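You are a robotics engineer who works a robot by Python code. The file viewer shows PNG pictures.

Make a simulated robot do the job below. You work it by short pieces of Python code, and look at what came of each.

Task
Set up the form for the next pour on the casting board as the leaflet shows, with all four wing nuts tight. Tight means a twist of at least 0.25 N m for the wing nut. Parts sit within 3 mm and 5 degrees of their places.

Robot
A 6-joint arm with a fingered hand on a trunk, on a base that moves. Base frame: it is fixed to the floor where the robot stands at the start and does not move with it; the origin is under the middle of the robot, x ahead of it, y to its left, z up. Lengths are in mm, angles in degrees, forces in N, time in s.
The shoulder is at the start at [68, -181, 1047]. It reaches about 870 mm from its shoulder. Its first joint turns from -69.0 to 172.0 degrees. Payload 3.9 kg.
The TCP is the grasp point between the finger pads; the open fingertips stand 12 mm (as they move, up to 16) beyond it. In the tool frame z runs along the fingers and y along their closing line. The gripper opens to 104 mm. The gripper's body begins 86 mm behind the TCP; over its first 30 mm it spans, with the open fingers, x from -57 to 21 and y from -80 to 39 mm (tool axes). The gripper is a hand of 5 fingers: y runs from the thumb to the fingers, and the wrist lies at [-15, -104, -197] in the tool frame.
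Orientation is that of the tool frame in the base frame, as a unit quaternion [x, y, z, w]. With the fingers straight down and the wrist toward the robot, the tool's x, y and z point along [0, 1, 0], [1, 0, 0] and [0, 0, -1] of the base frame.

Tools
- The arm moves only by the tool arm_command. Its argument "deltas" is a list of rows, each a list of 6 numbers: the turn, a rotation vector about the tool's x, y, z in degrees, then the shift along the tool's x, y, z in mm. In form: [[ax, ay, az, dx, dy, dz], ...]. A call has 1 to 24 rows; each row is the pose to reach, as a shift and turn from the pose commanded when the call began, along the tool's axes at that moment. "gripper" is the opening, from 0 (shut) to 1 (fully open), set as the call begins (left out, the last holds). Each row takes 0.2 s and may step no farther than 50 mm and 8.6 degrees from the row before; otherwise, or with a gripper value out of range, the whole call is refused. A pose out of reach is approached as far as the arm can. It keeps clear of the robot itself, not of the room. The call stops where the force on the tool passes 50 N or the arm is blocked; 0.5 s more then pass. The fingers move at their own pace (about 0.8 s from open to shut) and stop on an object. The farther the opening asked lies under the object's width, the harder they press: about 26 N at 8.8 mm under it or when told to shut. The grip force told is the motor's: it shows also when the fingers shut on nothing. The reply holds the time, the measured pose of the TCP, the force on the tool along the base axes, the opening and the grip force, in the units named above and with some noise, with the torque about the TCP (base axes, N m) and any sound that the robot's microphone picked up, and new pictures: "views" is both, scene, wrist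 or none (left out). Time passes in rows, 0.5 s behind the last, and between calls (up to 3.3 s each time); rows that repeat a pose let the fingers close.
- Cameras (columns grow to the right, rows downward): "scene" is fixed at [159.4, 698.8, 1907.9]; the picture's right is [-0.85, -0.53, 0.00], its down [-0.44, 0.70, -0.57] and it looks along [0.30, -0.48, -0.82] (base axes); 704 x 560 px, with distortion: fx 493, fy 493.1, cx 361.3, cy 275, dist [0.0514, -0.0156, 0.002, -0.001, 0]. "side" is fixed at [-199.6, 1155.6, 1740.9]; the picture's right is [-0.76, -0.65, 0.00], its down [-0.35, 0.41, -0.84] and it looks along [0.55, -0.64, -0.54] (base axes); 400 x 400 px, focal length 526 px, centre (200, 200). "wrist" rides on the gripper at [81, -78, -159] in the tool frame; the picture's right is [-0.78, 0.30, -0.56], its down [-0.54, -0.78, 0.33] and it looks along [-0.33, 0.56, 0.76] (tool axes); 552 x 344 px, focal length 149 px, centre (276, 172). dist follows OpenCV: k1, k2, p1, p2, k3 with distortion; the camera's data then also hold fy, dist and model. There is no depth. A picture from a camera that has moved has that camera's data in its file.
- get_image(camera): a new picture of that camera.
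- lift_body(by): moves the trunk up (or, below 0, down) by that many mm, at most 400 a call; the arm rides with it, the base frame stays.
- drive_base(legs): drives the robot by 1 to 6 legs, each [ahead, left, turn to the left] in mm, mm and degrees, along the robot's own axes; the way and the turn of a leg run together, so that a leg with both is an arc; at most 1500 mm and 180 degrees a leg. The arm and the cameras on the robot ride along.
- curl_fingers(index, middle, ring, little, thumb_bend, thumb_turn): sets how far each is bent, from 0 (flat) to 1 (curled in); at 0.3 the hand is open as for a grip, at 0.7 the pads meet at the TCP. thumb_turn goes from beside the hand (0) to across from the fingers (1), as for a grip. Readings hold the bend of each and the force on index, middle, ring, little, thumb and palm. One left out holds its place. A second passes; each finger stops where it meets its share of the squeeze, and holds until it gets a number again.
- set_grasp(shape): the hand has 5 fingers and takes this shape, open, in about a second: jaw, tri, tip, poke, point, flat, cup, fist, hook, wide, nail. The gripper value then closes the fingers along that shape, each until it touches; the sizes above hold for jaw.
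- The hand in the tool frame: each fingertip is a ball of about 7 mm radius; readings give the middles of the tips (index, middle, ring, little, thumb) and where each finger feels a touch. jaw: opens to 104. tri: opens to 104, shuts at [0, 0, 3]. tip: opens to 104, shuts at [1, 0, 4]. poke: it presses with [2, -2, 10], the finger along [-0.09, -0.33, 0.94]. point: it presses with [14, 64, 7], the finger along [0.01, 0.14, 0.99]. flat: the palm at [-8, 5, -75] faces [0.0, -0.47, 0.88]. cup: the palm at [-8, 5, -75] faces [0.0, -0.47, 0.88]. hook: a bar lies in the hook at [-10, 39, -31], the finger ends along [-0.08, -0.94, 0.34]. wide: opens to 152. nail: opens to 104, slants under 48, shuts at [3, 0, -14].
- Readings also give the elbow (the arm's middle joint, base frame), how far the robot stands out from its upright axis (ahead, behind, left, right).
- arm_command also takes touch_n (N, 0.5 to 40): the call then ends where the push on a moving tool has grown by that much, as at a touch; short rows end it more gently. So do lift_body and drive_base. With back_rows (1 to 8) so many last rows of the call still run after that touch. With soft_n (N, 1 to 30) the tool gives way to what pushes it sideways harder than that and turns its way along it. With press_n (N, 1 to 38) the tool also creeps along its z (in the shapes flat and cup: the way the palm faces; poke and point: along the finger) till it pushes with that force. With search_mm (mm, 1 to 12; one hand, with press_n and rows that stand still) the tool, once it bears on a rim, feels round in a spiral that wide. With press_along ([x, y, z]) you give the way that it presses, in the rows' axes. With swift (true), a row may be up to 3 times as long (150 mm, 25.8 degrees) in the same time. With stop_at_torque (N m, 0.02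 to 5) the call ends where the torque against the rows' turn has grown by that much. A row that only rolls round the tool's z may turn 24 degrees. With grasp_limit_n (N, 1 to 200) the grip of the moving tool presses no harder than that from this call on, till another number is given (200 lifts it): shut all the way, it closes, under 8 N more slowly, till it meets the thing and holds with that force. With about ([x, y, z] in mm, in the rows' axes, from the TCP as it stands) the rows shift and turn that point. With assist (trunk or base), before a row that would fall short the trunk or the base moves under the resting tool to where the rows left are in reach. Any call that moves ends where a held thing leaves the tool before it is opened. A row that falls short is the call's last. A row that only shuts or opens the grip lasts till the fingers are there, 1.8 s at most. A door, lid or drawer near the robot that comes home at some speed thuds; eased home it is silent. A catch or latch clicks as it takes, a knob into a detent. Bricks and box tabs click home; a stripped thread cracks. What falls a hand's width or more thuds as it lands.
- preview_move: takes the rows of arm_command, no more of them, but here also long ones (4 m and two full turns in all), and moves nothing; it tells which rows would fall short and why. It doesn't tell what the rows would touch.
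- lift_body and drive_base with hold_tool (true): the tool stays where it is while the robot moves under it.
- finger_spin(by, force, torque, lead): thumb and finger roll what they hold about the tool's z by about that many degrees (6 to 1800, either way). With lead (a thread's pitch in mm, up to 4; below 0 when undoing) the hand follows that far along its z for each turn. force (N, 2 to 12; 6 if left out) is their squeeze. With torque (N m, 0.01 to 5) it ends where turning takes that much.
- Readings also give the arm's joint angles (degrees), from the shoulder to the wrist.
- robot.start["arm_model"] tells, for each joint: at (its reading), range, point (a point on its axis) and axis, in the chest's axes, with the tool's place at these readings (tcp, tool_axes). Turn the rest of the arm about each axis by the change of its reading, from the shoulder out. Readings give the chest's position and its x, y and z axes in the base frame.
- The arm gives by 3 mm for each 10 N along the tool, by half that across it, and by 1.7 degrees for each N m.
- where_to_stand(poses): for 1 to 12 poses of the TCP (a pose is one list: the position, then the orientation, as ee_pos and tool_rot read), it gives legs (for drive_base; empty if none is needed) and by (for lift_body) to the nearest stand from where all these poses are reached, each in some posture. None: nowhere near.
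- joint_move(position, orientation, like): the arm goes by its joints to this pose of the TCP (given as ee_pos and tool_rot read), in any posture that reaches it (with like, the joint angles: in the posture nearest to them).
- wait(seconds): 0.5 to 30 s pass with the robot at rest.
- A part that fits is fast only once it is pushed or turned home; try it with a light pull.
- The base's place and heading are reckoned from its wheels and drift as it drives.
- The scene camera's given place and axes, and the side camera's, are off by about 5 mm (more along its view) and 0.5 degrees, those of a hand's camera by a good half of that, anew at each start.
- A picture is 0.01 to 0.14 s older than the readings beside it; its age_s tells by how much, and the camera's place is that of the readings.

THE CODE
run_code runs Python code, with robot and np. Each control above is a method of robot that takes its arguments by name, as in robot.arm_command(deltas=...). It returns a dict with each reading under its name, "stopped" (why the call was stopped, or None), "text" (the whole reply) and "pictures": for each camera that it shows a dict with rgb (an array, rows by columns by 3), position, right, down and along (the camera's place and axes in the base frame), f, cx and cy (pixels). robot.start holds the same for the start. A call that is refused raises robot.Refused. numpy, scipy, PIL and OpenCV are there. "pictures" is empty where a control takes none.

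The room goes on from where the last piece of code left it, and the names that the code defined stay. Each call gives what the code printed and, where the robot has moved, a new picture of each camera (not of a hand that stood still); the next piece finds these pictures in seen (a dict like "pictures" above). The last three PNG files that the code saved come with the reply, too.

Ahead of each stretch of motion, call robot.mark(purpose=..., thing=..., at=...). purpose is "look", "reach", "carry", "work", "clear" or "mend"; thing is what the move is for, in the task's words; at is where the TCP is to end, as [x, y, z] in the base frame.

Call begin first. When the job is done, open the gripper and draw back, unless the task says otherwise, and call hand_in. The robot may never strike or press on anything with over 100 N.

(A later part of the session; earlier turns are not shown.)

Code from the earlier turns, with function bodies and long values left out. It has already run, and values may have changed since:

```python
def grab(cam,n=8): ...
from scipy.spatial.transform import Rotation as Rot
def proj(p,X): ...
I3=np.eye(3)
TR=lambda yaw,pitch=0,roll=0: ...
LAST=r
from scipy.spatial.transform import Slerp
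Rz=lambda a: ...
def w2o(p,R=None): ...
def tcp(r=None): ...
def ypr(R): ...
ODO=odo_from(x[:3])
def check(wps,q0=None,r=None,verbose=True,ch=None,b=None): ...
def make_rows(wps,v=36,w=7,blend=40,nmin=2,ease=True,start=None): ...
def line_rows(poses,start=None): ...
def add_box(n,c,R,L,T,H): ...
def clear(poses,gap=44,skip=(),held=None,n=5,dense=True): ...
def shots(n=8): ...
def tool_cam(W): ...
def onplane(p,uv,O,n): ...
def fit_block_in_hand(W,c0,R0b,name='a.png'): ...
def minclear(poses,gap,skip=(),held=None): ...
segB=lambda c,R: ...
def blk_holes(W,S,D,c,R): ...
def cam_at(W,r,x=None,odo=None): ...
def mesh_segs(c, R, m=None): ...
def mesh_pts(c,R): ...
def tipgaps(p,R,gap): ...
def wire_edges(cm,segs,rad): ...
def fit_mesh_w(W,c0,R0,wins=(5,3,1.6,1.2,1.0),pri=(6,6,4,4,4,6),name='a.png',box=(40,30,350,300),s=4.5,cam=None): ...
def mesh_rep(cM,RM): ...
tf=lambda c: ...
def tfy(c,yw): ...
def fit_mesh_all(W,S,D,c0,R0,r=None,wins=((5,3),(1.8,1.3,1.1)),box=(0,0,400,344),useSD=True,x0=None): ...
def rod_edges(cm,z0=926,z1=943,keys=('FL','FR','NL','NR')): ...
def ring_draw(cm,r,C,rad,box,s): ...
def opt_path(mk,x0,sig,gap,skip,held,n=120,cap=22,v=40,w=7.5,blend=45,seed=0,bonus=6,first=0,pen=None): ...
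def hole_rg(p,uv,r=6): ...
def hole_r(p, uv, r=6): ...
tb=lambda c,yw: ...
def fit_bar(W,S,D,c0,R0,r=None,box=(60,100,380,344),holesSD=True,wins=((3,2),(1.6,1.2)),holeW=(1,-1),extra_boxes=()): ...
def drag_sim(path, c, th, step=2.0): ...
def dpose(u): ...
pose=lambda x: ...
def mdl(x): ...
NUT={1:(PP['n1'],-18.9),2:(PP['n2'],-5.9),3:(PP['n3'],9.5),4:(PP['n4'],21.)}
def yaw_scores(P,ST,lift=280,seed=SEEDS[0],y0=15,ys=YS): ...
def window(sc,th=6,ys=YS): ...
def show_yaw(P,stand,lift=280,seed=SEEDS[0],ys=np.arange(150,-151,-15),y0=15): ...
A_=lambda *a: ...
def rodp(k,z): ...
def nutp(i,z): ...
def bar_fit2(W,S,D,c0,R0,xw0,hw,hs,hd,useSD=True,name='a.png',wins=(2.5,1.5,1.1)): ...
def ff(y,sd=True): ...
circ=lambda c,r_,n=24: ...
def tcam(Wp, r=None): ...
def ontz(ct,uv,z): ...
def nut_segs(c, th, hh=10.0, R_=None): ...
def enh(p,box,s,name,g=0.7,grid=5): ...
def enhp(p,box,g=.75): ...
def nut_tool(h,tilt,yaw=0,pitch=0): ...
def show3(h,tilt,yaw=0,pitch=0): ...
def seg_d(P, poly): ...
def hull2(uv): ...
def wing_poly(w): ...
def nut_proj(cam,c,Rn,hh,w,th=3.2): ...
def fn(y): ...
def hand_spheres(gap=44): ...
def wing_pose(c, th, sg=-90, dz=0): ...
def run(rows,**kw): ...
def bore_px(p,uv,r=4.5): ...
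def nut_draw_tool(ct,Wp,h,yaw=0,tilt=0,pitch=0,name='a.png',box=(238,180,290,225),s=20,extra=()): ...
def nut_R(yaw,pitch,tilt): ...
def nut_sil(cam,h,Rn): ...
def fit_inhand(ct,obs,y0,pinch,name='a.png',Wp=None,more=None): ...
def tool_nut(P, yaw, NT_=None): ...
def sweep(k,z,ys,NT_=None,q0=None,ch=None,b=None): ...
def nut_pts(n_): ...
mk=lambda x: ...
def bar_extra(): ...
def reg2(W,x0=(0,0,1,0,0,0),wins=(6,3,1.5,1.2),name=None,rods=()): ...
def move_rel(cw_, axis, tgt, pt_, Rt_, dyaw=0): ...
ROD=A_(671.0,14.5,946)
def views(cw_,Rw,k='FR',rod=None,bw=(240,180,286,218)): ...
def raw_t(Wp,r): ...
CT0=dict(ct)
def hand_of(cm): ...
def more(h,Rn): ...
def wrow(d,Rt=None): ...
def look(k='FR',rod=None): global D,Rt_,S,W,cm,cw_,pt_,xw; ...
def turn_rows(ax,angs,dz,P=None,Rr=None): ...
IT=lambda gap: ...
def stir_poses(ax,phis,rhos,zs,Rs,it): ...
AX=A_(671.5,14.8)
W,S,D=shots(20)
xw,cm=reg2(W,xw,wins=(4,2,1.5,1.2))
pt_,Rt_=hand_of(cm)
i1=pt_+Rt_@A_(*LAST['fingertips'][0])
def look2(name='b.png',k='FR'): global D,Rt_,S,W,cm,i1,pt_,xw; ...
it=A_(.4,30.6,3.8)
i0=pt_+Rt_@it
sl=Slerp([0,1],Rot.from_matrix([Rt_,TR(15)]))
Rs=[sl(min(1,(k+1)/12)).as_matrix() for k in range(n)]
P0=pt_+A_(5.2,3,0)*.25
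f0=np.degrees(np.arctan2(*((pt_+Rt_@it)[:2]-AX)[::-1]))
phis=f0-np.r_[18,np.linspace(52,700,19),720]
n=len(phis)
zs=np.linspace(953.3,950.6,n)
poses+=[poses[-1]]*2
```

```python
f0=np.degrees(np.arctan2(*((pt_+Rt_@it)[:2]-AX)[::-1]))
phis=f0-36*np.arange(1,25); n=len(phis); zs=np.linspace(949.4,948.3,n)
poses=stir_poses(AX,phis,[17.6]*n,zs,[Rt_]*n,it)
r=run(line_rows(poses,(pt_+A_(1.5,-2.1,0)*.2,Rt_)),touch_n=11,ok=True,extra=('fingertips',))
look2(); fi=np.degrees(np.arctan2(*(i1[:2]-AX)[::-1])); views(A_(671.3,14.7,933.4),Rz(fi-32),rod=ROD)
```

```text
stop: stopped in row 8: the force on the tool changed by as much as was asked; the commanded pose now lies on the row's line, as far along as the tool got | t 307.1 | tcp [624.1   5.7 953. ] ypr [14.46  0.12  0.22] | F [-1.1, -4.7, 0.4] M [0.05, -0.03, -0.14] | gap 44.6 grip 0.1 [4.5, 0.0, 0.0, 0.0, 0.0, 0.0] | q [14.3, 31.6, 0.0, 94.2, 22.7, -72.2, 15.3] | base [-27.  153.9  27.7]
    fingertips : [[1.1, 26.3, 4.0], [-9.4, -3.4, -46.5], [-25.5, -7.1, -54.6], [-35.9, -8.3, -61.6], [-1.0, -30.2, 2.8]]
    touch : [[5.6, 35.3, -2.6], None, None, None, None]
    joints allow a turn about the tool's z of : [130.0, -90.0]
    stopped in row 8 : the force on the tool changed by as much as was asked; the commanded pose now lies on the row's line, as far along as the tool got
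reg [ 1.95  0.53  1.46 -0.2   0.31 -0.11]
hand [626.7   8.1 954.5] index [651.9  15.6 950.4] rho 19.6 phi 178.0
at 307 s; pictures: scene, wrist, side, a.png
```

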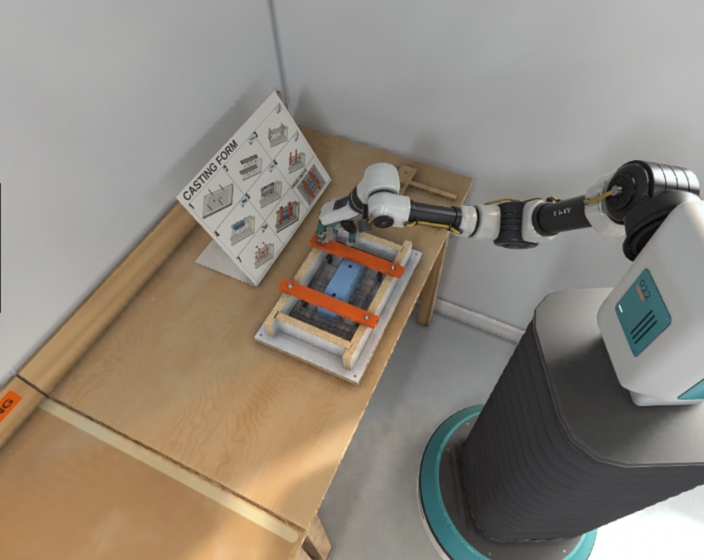

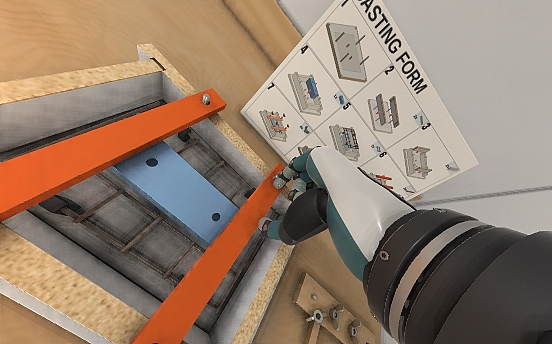

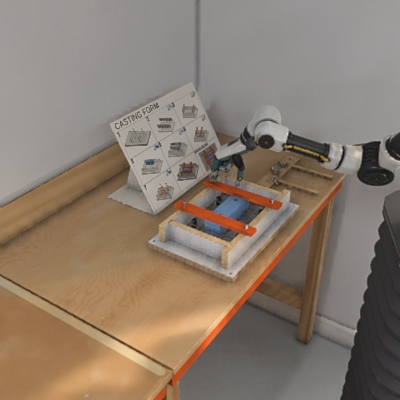

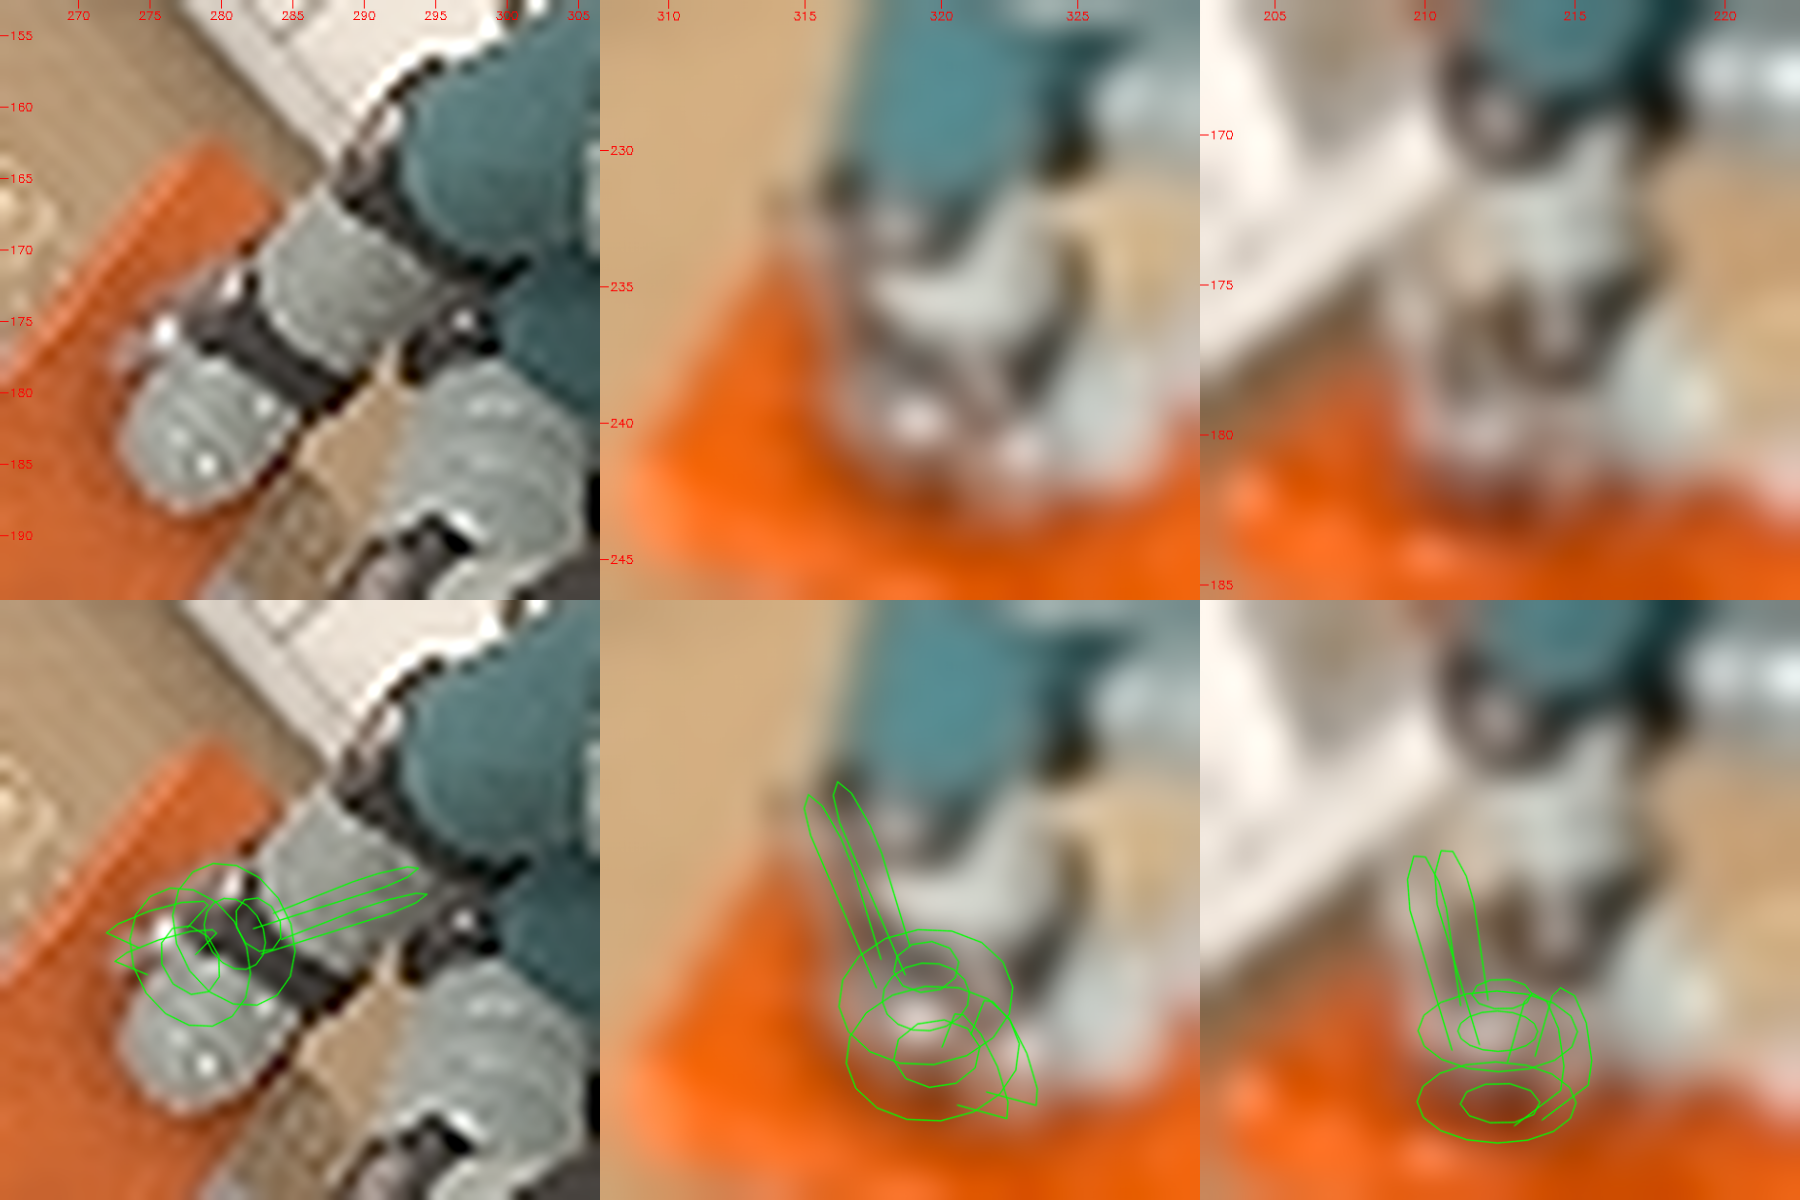

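```python
Rq=TR(14); T0=A_(671.4,14.8,952.6)-Rq@[0,-.4,0]
wps=[(pt_+[0,-2,17],Rt_),(T0+[-8,-2,19],Rq),(T0+[0,0,12],Rq),(T0,Rq)]
rows,poses=make_rows(wps,14,7,7,2,True,(pt_+A_(1.1,4.7,0)*.2,Rt_)); print(np.array([p_ for p_,_ in poses]).round(0))
r=run(rows+[rows[-1]],gripper=0.2,extra=('fingertips',))
look2(); views(A_(671.3,14.7,934),Rz(146),rod=ROD)
```

```text
[[627.   8. 962.]
 [633.   7. 972.]
 [646.  10. 972.]
 [659.  12. 972.]
 [670.  14. 966.]
 [672.  15. 957.]
 [672.  15. 953.]]
stop: None | t 309.6 | tcp [670.3  14.1 950.9] ypr [14.37  0.03 -0.25] | F [-0.3, 0.4, 0.1] M [-0.01, 0.01, -0.02] | gap 19.8 grip 0.0 [0.0, 0.0, 0.0, 0.0, 0.0, 0.0] | q [24.0, 28.1, 0.0, 81.1, 20.8, -69.1, 9.0] | base [-27.  153.8  27.6]
    fingertips : [[0.9, 17.4, 3.9], [-8.1, -4.2, -47.4], [-25.4, -6.7, -56.0], [-35.9, -8.3, -61.6], [-0.1, -17.5, 2.7]]
    joints allow a turn about the tool's z of : [100.0, -70.0]
reg [ 1.57  1.07  1.43 -0.14 -0.23  0.07]
hand [672.5  15.1 951.8] index [689.1  20.3 948.1] rho 18.5 phi 17.0
at 310 s; pictures: scene, wrist, side, a.png
```

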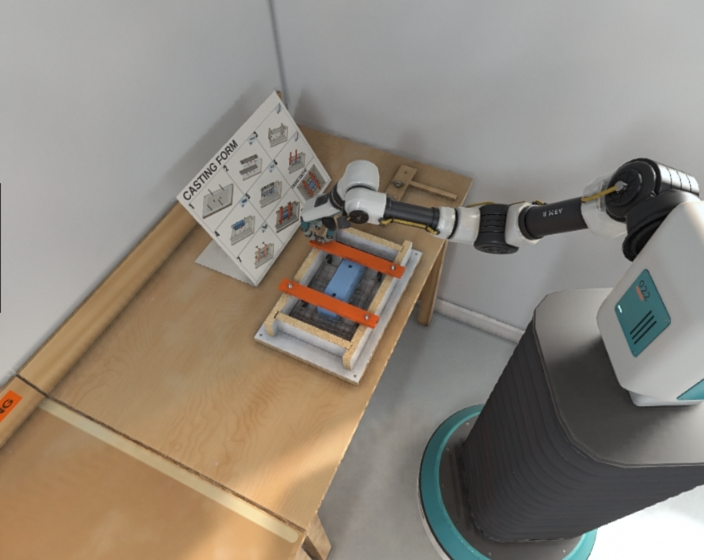

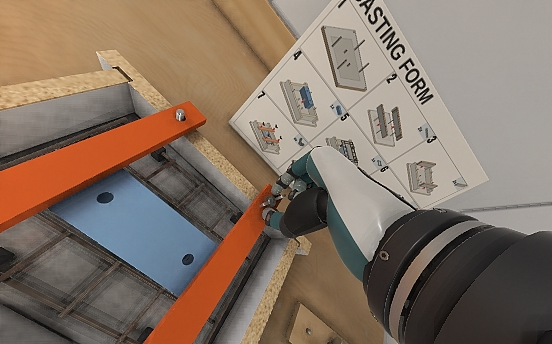

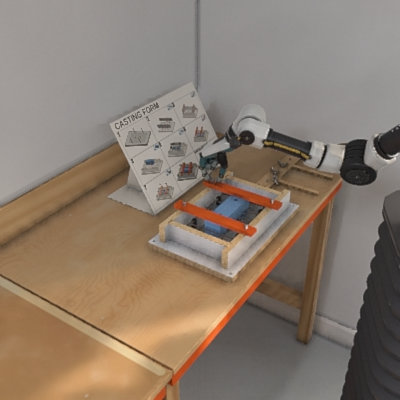

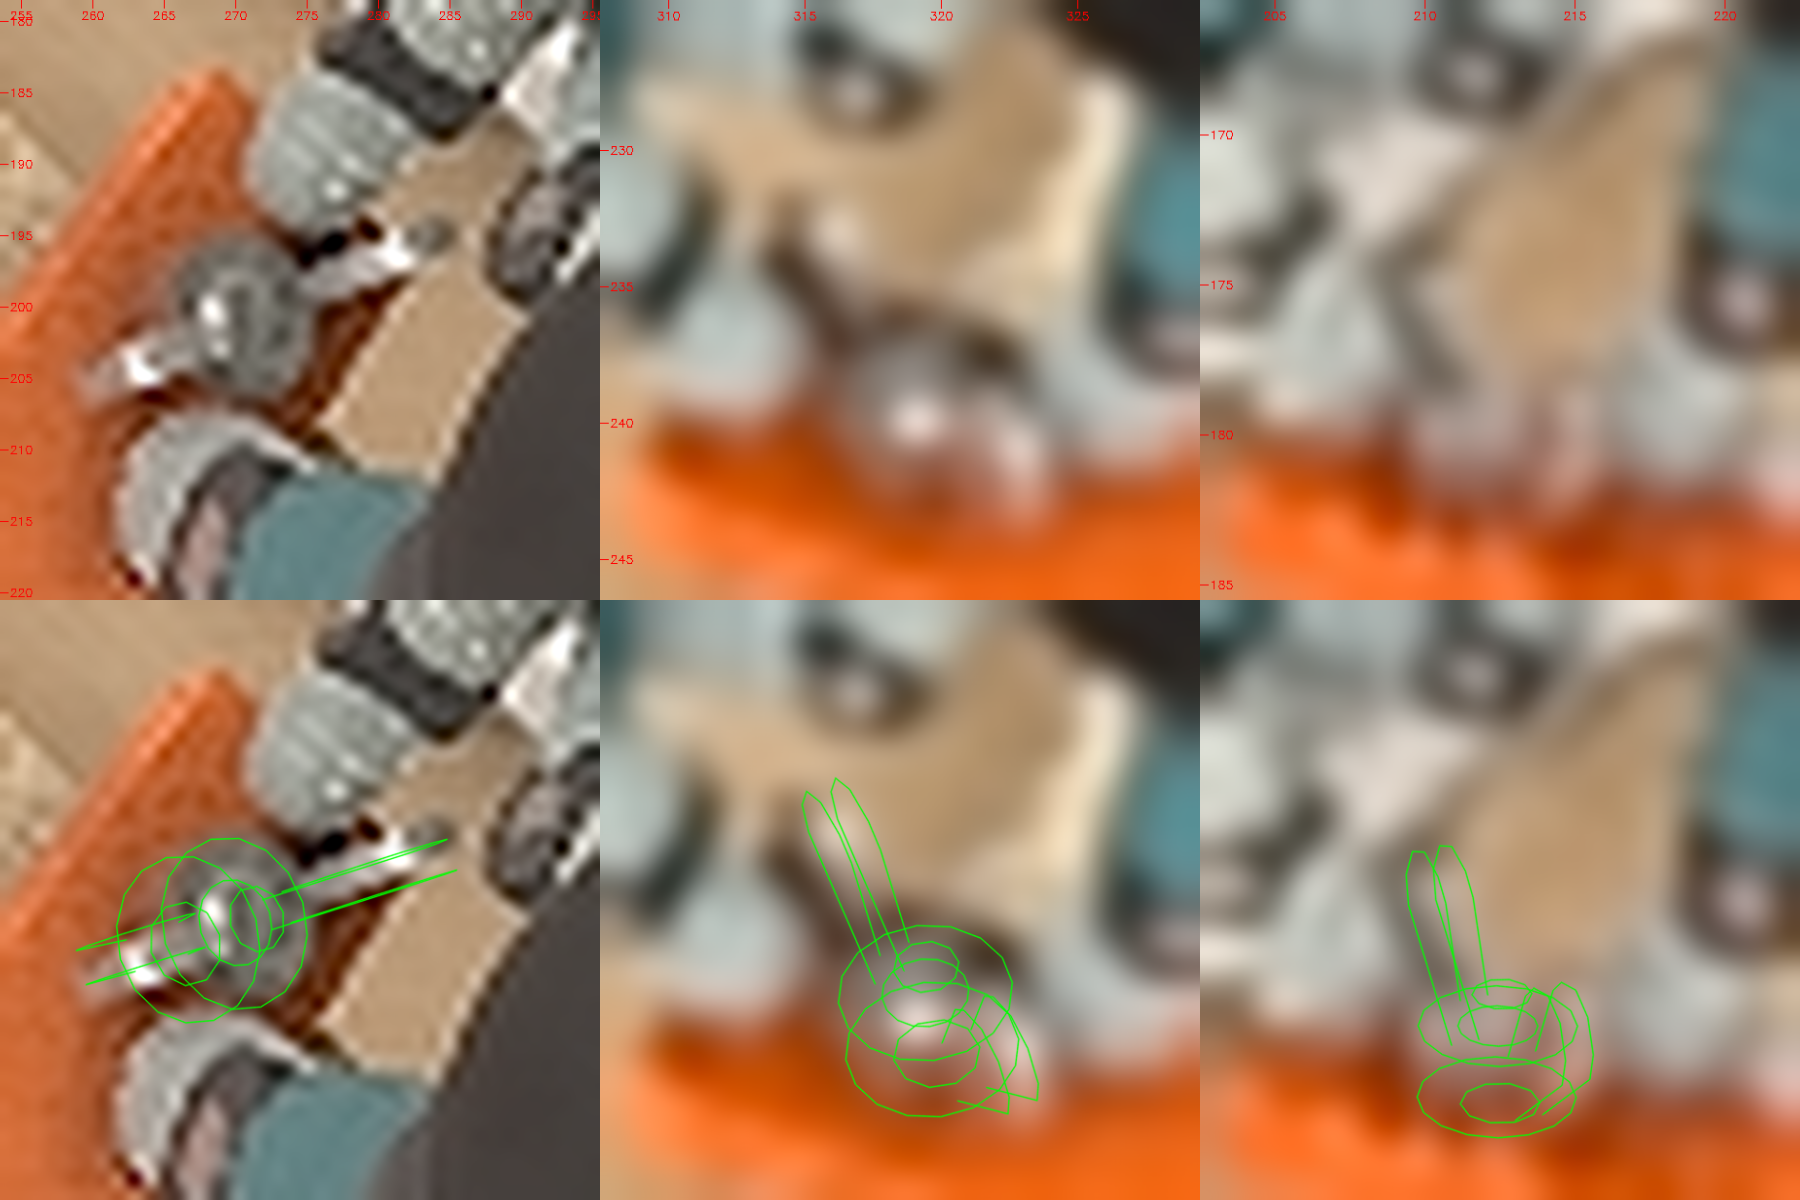

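```python
d=Rt_.T@A_(-.8,-.2,0); angs=np.r_[6,12,np.arange(16,70,2.5)]
r=run([[0,0,float(a_),d[0],d[1],0] for a_ in angs],stop_at_torque=0.36,ok=True,extra=('fingertips','text'))
look2(); views(A_(671.3,14.7,934),Rz(ypr(Rt_)[0]-30),rod=ROD)
```

```text
stop: None | t 315.2 | tcp [670.1  14.  950.3] ypr [-53.55   0.11  -0.04] | F [4.4, 2.8, 0.0] M [0.03, -0.03, 0.27] | gap 20.6 grip 1.8 [10.6, 0.0, 0.0, 0.0, 5.2, 0.0] | q [37.2, 12.8, 0.0, 60.5, -25.5, -87.1, 73.0] | base [-27.  153.8  27.6]
    text : t: 315.2
ee_pos: [662.9, 93.2, 950.3]
tool_rot: [0.929, 0.37, 0.001, 0.0]
wrist_force: [4.4, 2.8, 0.0]
moment: [0.03, -0.03, 0.27]
finger_gap: 20.6
grasp_force: 1.8
shape: tip
bend: [0.63, 0.98, 1.0, 1.0, 0.63, 1.0]
finger forces: [10.6, 0.0, 0.0, 0.0, 5.2, 0.0]
fingertips: [[0.6, 16.2, 4.1], [-7.8, -3.1, -55.4], [-25.5, -5.7, -61.8], [-36.2, -6.6, -67.9], [-5.5, -17.1, 3.8]]
touch: [[-3.0, 15.9, 4.6], -, -, -, [0.5, -18.9, -0.3]]
joint angles: [37.2, 12.8, 0.0, 60.5, -25.5, -87.1, 73.0]
elbow: [283.7, 69.1, 1103.4]
joints allow a turn about the tool's z of: [40.0, -140.0]
trunk travel left (down, up): [-443.0, 15.0]
robot x, y, heading: [-46.1, 147.2, 34.6]
stands out: [585.0, 308.0, 284.0, 491.0]
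chest position: [-66.6, 130.4, 1339.9]
chest axes: [[0.8248, 0.5654, -0.0035], [-0.5654, 0.8248, 0.0029], [0.0045, -0.0004, 1.0]]
    fingertips : [[0.6, 16.2, 4.1], [-7.8, -3.1, -55.4], [-25.5, -5.7, -61.8], [-36.2, -6.6, -67.9], [-5.5, -17.1, 3.8]]
    touch : [[-3.0, 15.9, 4.6], None, None, None, [0.5, -18.9, -0.3]]
    joints allow a turn about the tool's z of : [40.0, -140.0]
reg [ 4.03  2.52  3.2  -0.42 -0.3   0.13]
hand [674.7  16.5 953.7] index [684.9   3.8 949.9] rho 17.3 phi -39.0
at 315 s; pictures: scene, wrist, side, a.png
```

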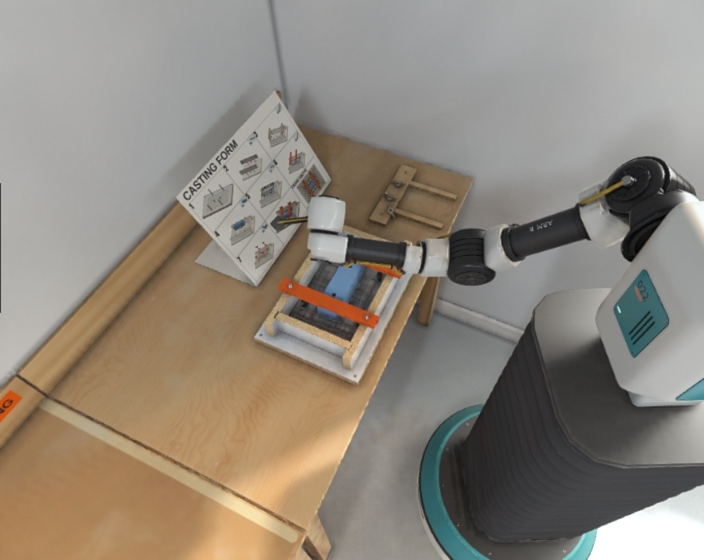

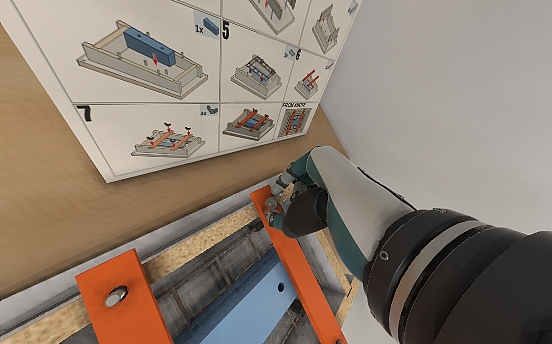

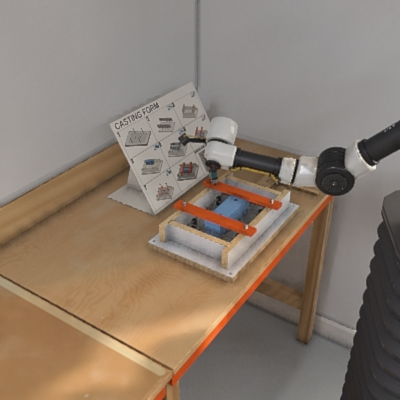

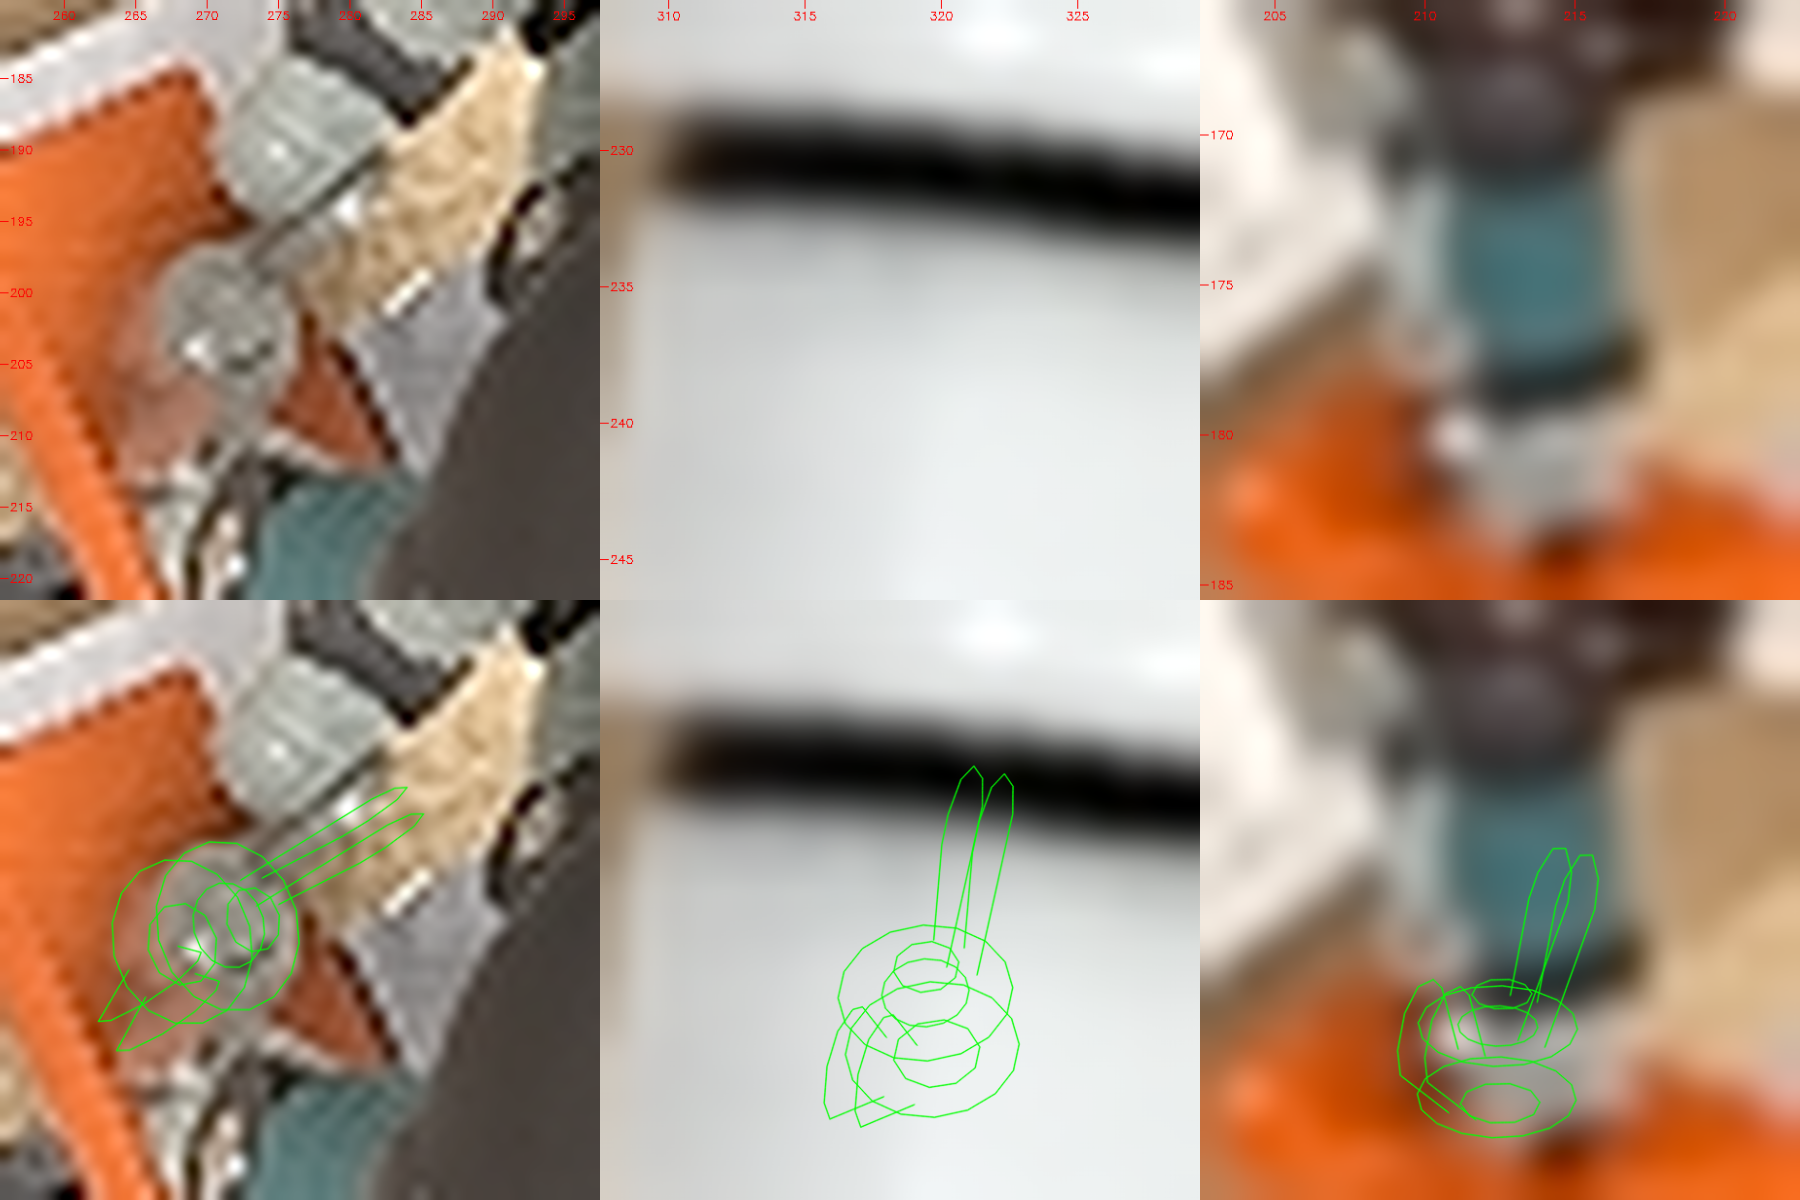

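```python
d=Rt_.T@A_(-1.8,-1.0,0); angs=np.r_[np.arange(3,28,3.),27,27,27]
rows=[[0,0,float(a_),d[0]*min(1,a_/15),d[1]*min(1,a_/15),0] for a_ in angs]; print(robot.preview_move(deltas=rows)['text'].split('\n')[0])
r=run(rows,stop_at_torque=0.16,ok=True,extra=('fingertips',))
look2(); views(A_(671.3,14.7,934),Rz(ypr(Rt_)[0]-15),rod=ROD)
def rod_torque(r=None):
    r=r or LAST; F=ODO['R']@np.array(r.get('mean force',r['wrist_force'])); d_=pt_[:2]-AX
    return r['moment'][2]+(d_[0]*F[1]-d_[1]*F[0])/1000
print('twist',rod_torque())
```

```text
every row is in reach
stop: None | t 318.6 | tcp [670.7  12.6 951. ] ypr [-80.43   0.71   0.13] | F [6.5, 1.9, -0.9] M [-0.06, -0.09, 0.37] | gap 19.7 grip 0.5 [13.5, 0.0, 0.0, 0.0, 6.8, 0.0] | q [48.5, 10.8, 0.0, 40.5, -29.6, -94.7, 98.6] | base [-27.  153.8  27.6]
    mean force : [6.62, 1.9, 0.22]
    fingertips : [[2.6, 16.1, 4.3], [-9.0, -3.0, -47.5], [-24.4, -6.2, -56.8], [-35.4, -8.2, -62.7], [-6.2, -19.1, 3.3]]
    touch : [[-2.0, 14.9, 4.1], None, None, None, [0.0, -20.0, -1.4]]
    joints allow a turn about the tool's z of : [10.0, -160.0]
reg [ 3.78  3.96  2.55 -0.59 -0.3   0.1 ]
hand [674.6  16.2 954.7] index [680.    0.8 950.7] rho 16.4 phi -59.0
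twist 0.36348268520825505
at 319 s; pictures: scene, wrist, side, a.png
```

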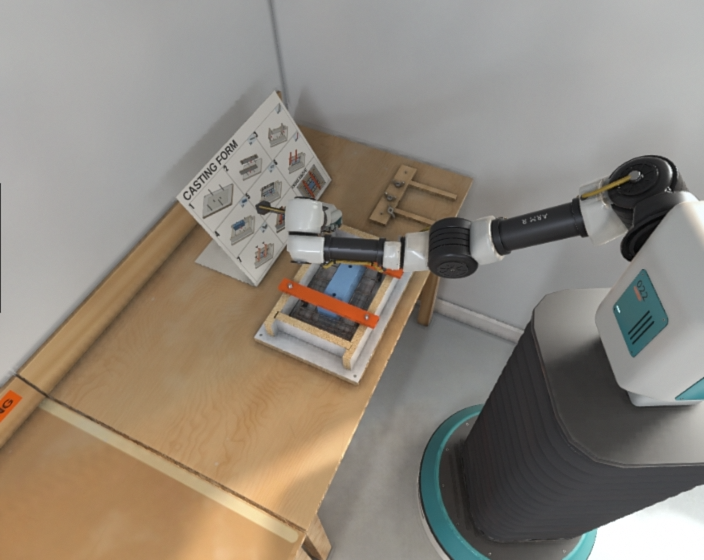

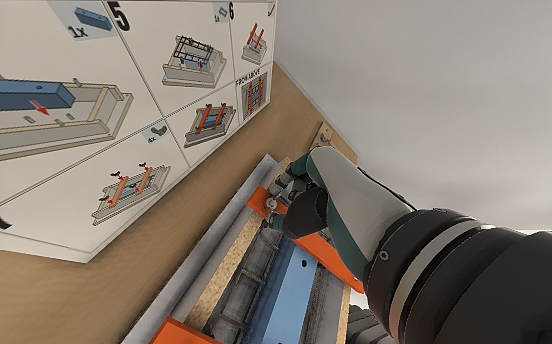

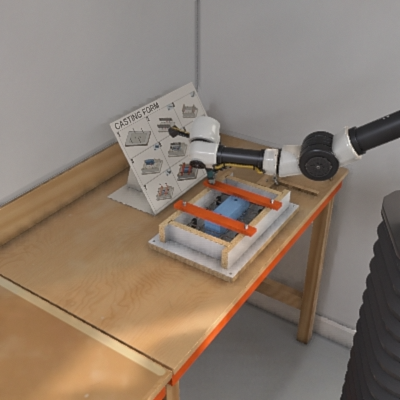

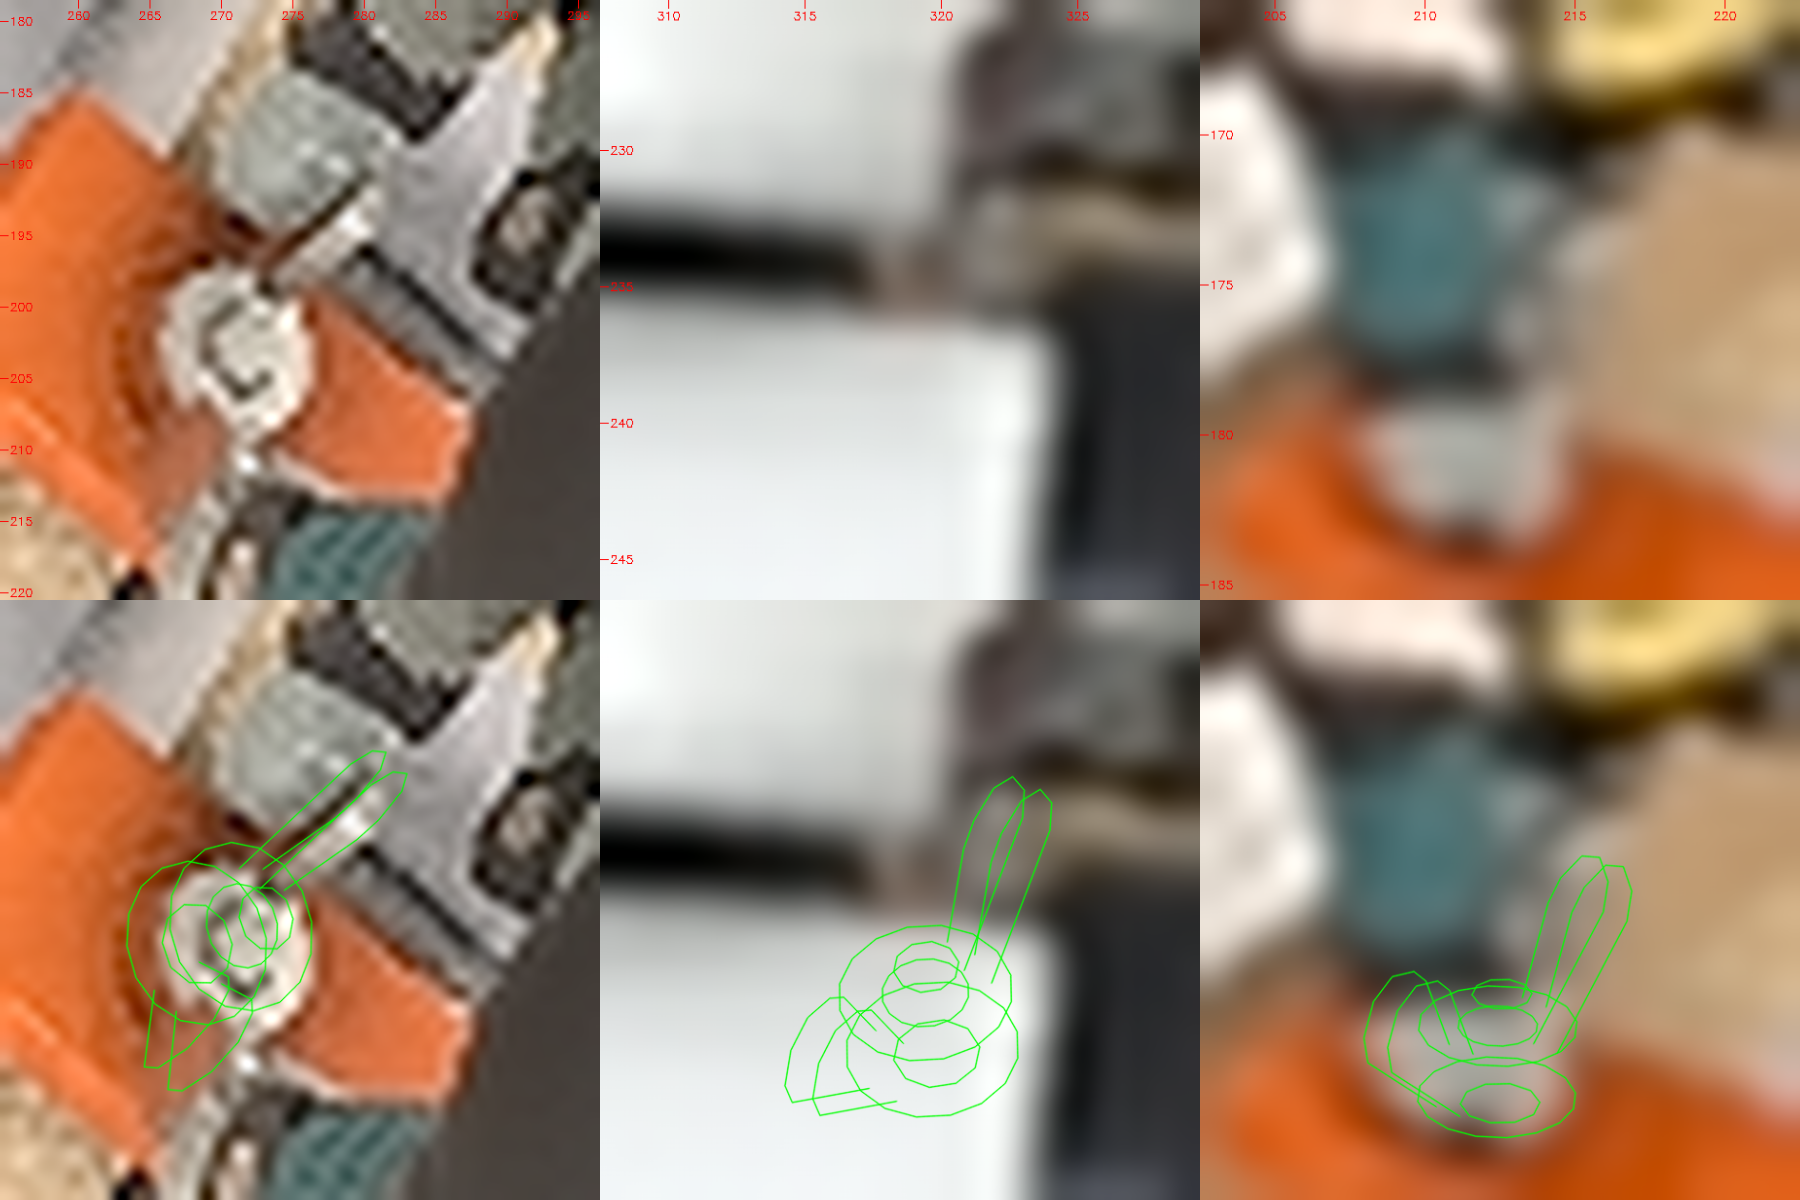

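```python
add_box('nutFR',rodp('FR',955),I3,42,42,22)
p,R=tcp(); g3=wing_pose(nutp(3,862)+[-4,-1.3,0],NUT[3][1]); h3=(g3[0]+[0,0,26],g3[1])
robot.mark(purpose='clear',thing='wing nut 4',at=w2o(p+[0,0,25]).tolist())
r=run([[0,0,-9,0,0,0],[0,0,-18,0,0,-1],[0,0,-20,0,0,-12],[0,0,-20,0,0,-24]])
p,R=tcp()
robot.mark(purpose='reach',thing='wing nut 3',at=w2o(g3[0]).tolist())
mk=lambda x:[(A_(x[0],x[1],x[2]),TR(x[3])),(g3[0]+[x[4],x[5],x[6]],TR(-78+x[7])),h3]
wps=opt_path(mk,[650,-110,978,-66,6,8,55,0],[12,15,5,5,4,4,5,2],22,('nutFR',),None,n=50,v=40,w=7.5,blend=35,first=1,cap=14)
rows,poses=make_rows(wps,40,7.5,35,2,True,None); check([tcp()]+poses); clear([tcp()]+poses,22)
r=run(rows+[rows[-1]],extra=('fingertips',))
W=grab('wrist',12)
b3=bore_px(W,(256.5,203),4.2); b2=bore_px(W,proj(CT0,ontz(CT0,b3,35.5)+tcp()[1].T@(nutp(2,0)-nutp(3,0)))[0],5.5); print(b3,b2)
for z in (32,34,36,38):
    P=np.array([ontz(CT0,u,z) for u in (b3,b2)]); print(z,P[0].round(1),np.linalg.norm(np.diff(P,axis=0),axis=1).round(2))
a=nut_draw_tool(CT0,W,ontz(CT0,b3,35.5))
```

```text
stop: None | t 319.9 | tcp [666.8  12.1 974.3] ypr [-61.24   0.11  -0.04] | F [0.7, -0.3, 0.8] M [0.02, 0.04, -0.02] | gap 21.2 grip 0.0 [0.0, 0.0, 0.1, 0.0, 0.0, 0.0] | q [40.4, 12.4, 0.0, 59.4, -27.2, -93.3, 77.8] | base [-27.1 153.8  27.6]
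    joints allow a turn about the tool's z of : [30.0, -150.0]
[ 651.51 -111.98  981.2   -65.48    3.86    9.45   61.52    1.89] (np.float64(19.4), (np.float64(13.397421944586263), 'n3'), 11)
  check: joint margin 19, self 90 mm, room 102 mm, |q6| 83 end q [  8.  49.  65.  12. -83.  95.]
  clear: [('nutFR', 8, [0, 18, 4]), ('n3', 13, [0, 18, 4]), ('rodFR', 20, [0, -18, 3]), ('bar2', 29, [0, 18, 4]), ('plank', 31, [0, 18, 4])]
stop: None | t 322.6 | tcp [ 576.6 -317.7  902.5] ypr [-80.19   0.26   0.19] | F [-0.4, 0.4, -0.5] M [-0.02, -0.02, 0.03] | gap 21.3 grip 0.0 [0.0, 0.1, 0.0, 0.0, 0.0, 0.0] | q [7.3, 49.2, 0.0, 66.8, 12.0, -83.4, 95.2] | base [-27.  153.8  27.6]
    fingertips : [[-0.2, 17.6, 4.6], [-9.0, -4.8, -46.5], [-25.5, -7.2, -54.8], [-37.3, -7.5, -61.4], [0.0, -19.2, 2.8]]
    joints allow a turn about the tool's z of : [40.0, -70.0]
[254.97 201.68] [228.   242.26]
32 [10.8 -3.5 32. ] [60.17]
34 [10.1 -2.8 34. ] [60.8]
36 [ 9.4 -2.  36. ] [61.43]
38 [ 8.6 -1.2 38. ] [62.06]
at 323 s; pictures: scene, wrist, side, a.png
```

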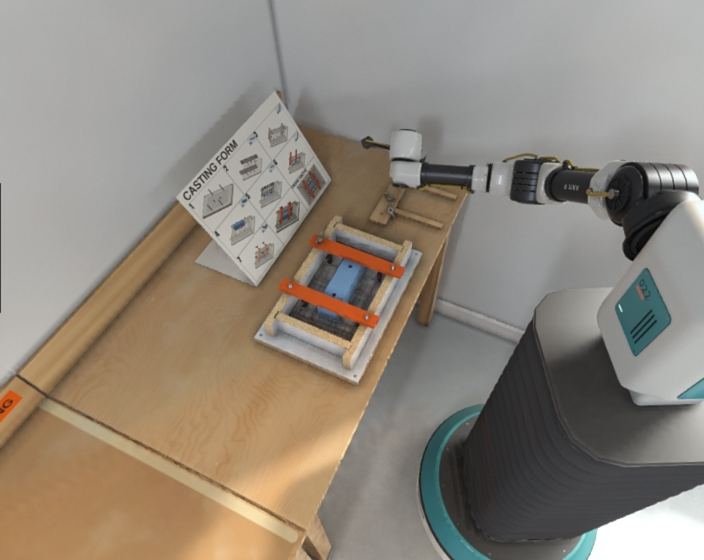

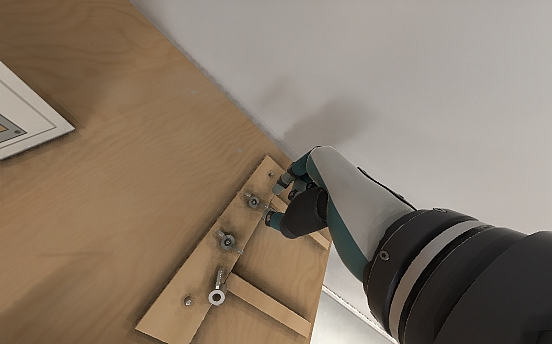

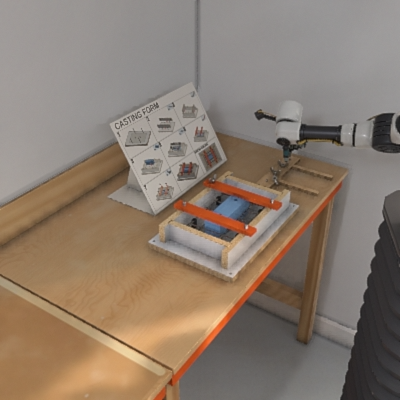

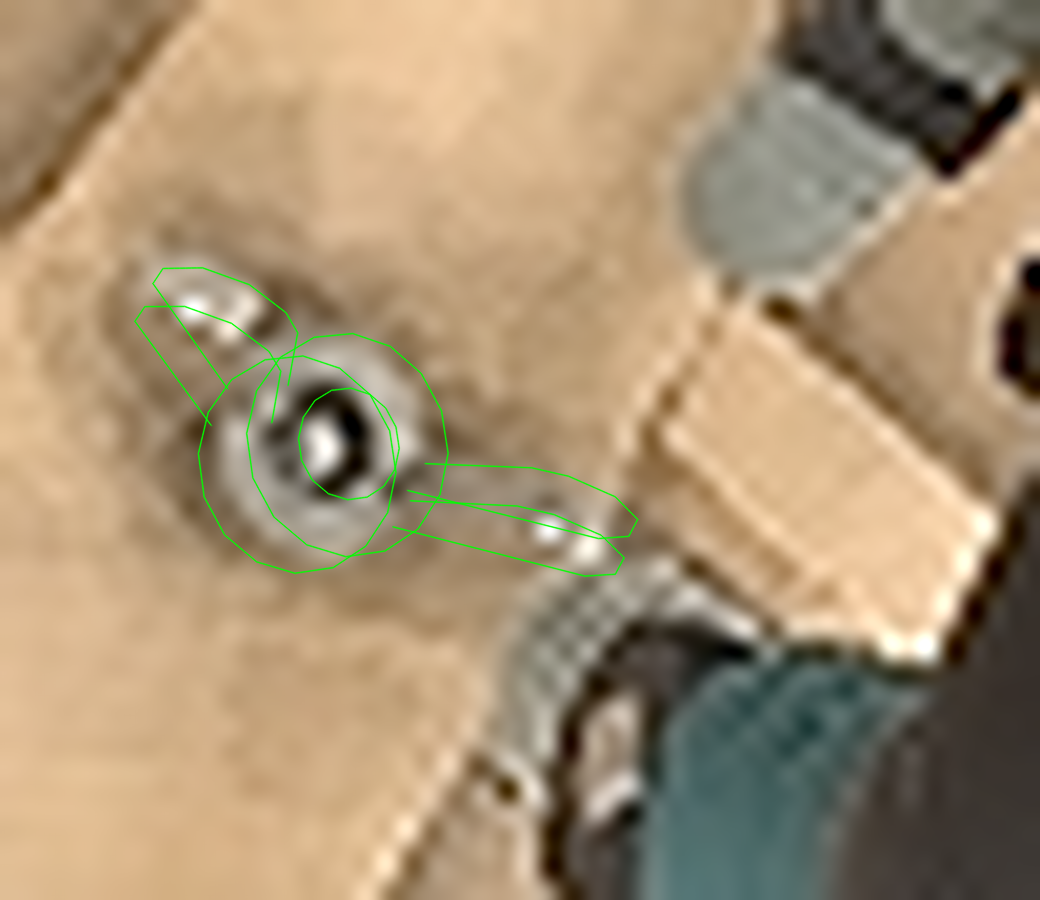

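```python
Wg,rg=grab('wrist',24),LAST
b3=A_(253.6,201.7); b2=bore_px(W,(227,241.5),5); print(b2)
for z in (31,33,35):
    P=np.array([ontz(CT0,u,z) for u in (b3,b2)]); print(z,P[0].round(1),np.linalg.norm(np.diff(P,axis=0),axis=1).round(2))
h=ontz(CT0,b3,33); d=h-A_(14.6,-1.8,9.6); print(d)
r=run([[0,0,0,d[0]*.8,d[1]*.8,8],[0,0,0,d[0],d[1],18],[0,0,0,*d],[0,0,0,*d]],extra=('fingertips',))
W=grab('wrist',12); b=bore_px(W,proj(CT0,[14.6,-1.8,9.6])[0],3.8); print(b,ontz(CT0,b,9.6))
a=nut_draw_tool(CT0,W,ontz(CT0,b,9.6))
```

```text
[227.81 241.94]
31 [13.1 -4.9 31. ] [58.38]
33 [12.4 -4.2 33. ] [58.99]
35 [11.6 -3.4 35. ] [59.61]
[-2.24 -2.38 23.4 ]
stop: None | t 323.7 | tcp [ 573.7 -318.   880.8] ypr [-80.19   0.26   0.19] | F [-0.4, -0.6, 0.2] M [0.02, 0.02, 0.01] | gap 21.3 grip 0.1 [0.0, 0.0, 0.0, 0.0, 0.0, 0.0] | q [8.0, 46.7, 0.0, 63.5, 9.4, -80.5, 95.2] | base [-27.  153.8  27.6]
    fingertips : [[-0.2, 17.6, 4.6], [-9.0, -4.8, -46.5], [-25.5, -7.2, -54.8], [-37.3, -7.5, -61.4], [0.0, -19.2, 2.8]]
    joints allow a turn about the tool's z of : [30.0, -80.0]
[260.71 196.4 ] [14.63 -2.25  9.6 ]
at 324 s; pictures: scene, wrist, side, a.png
```

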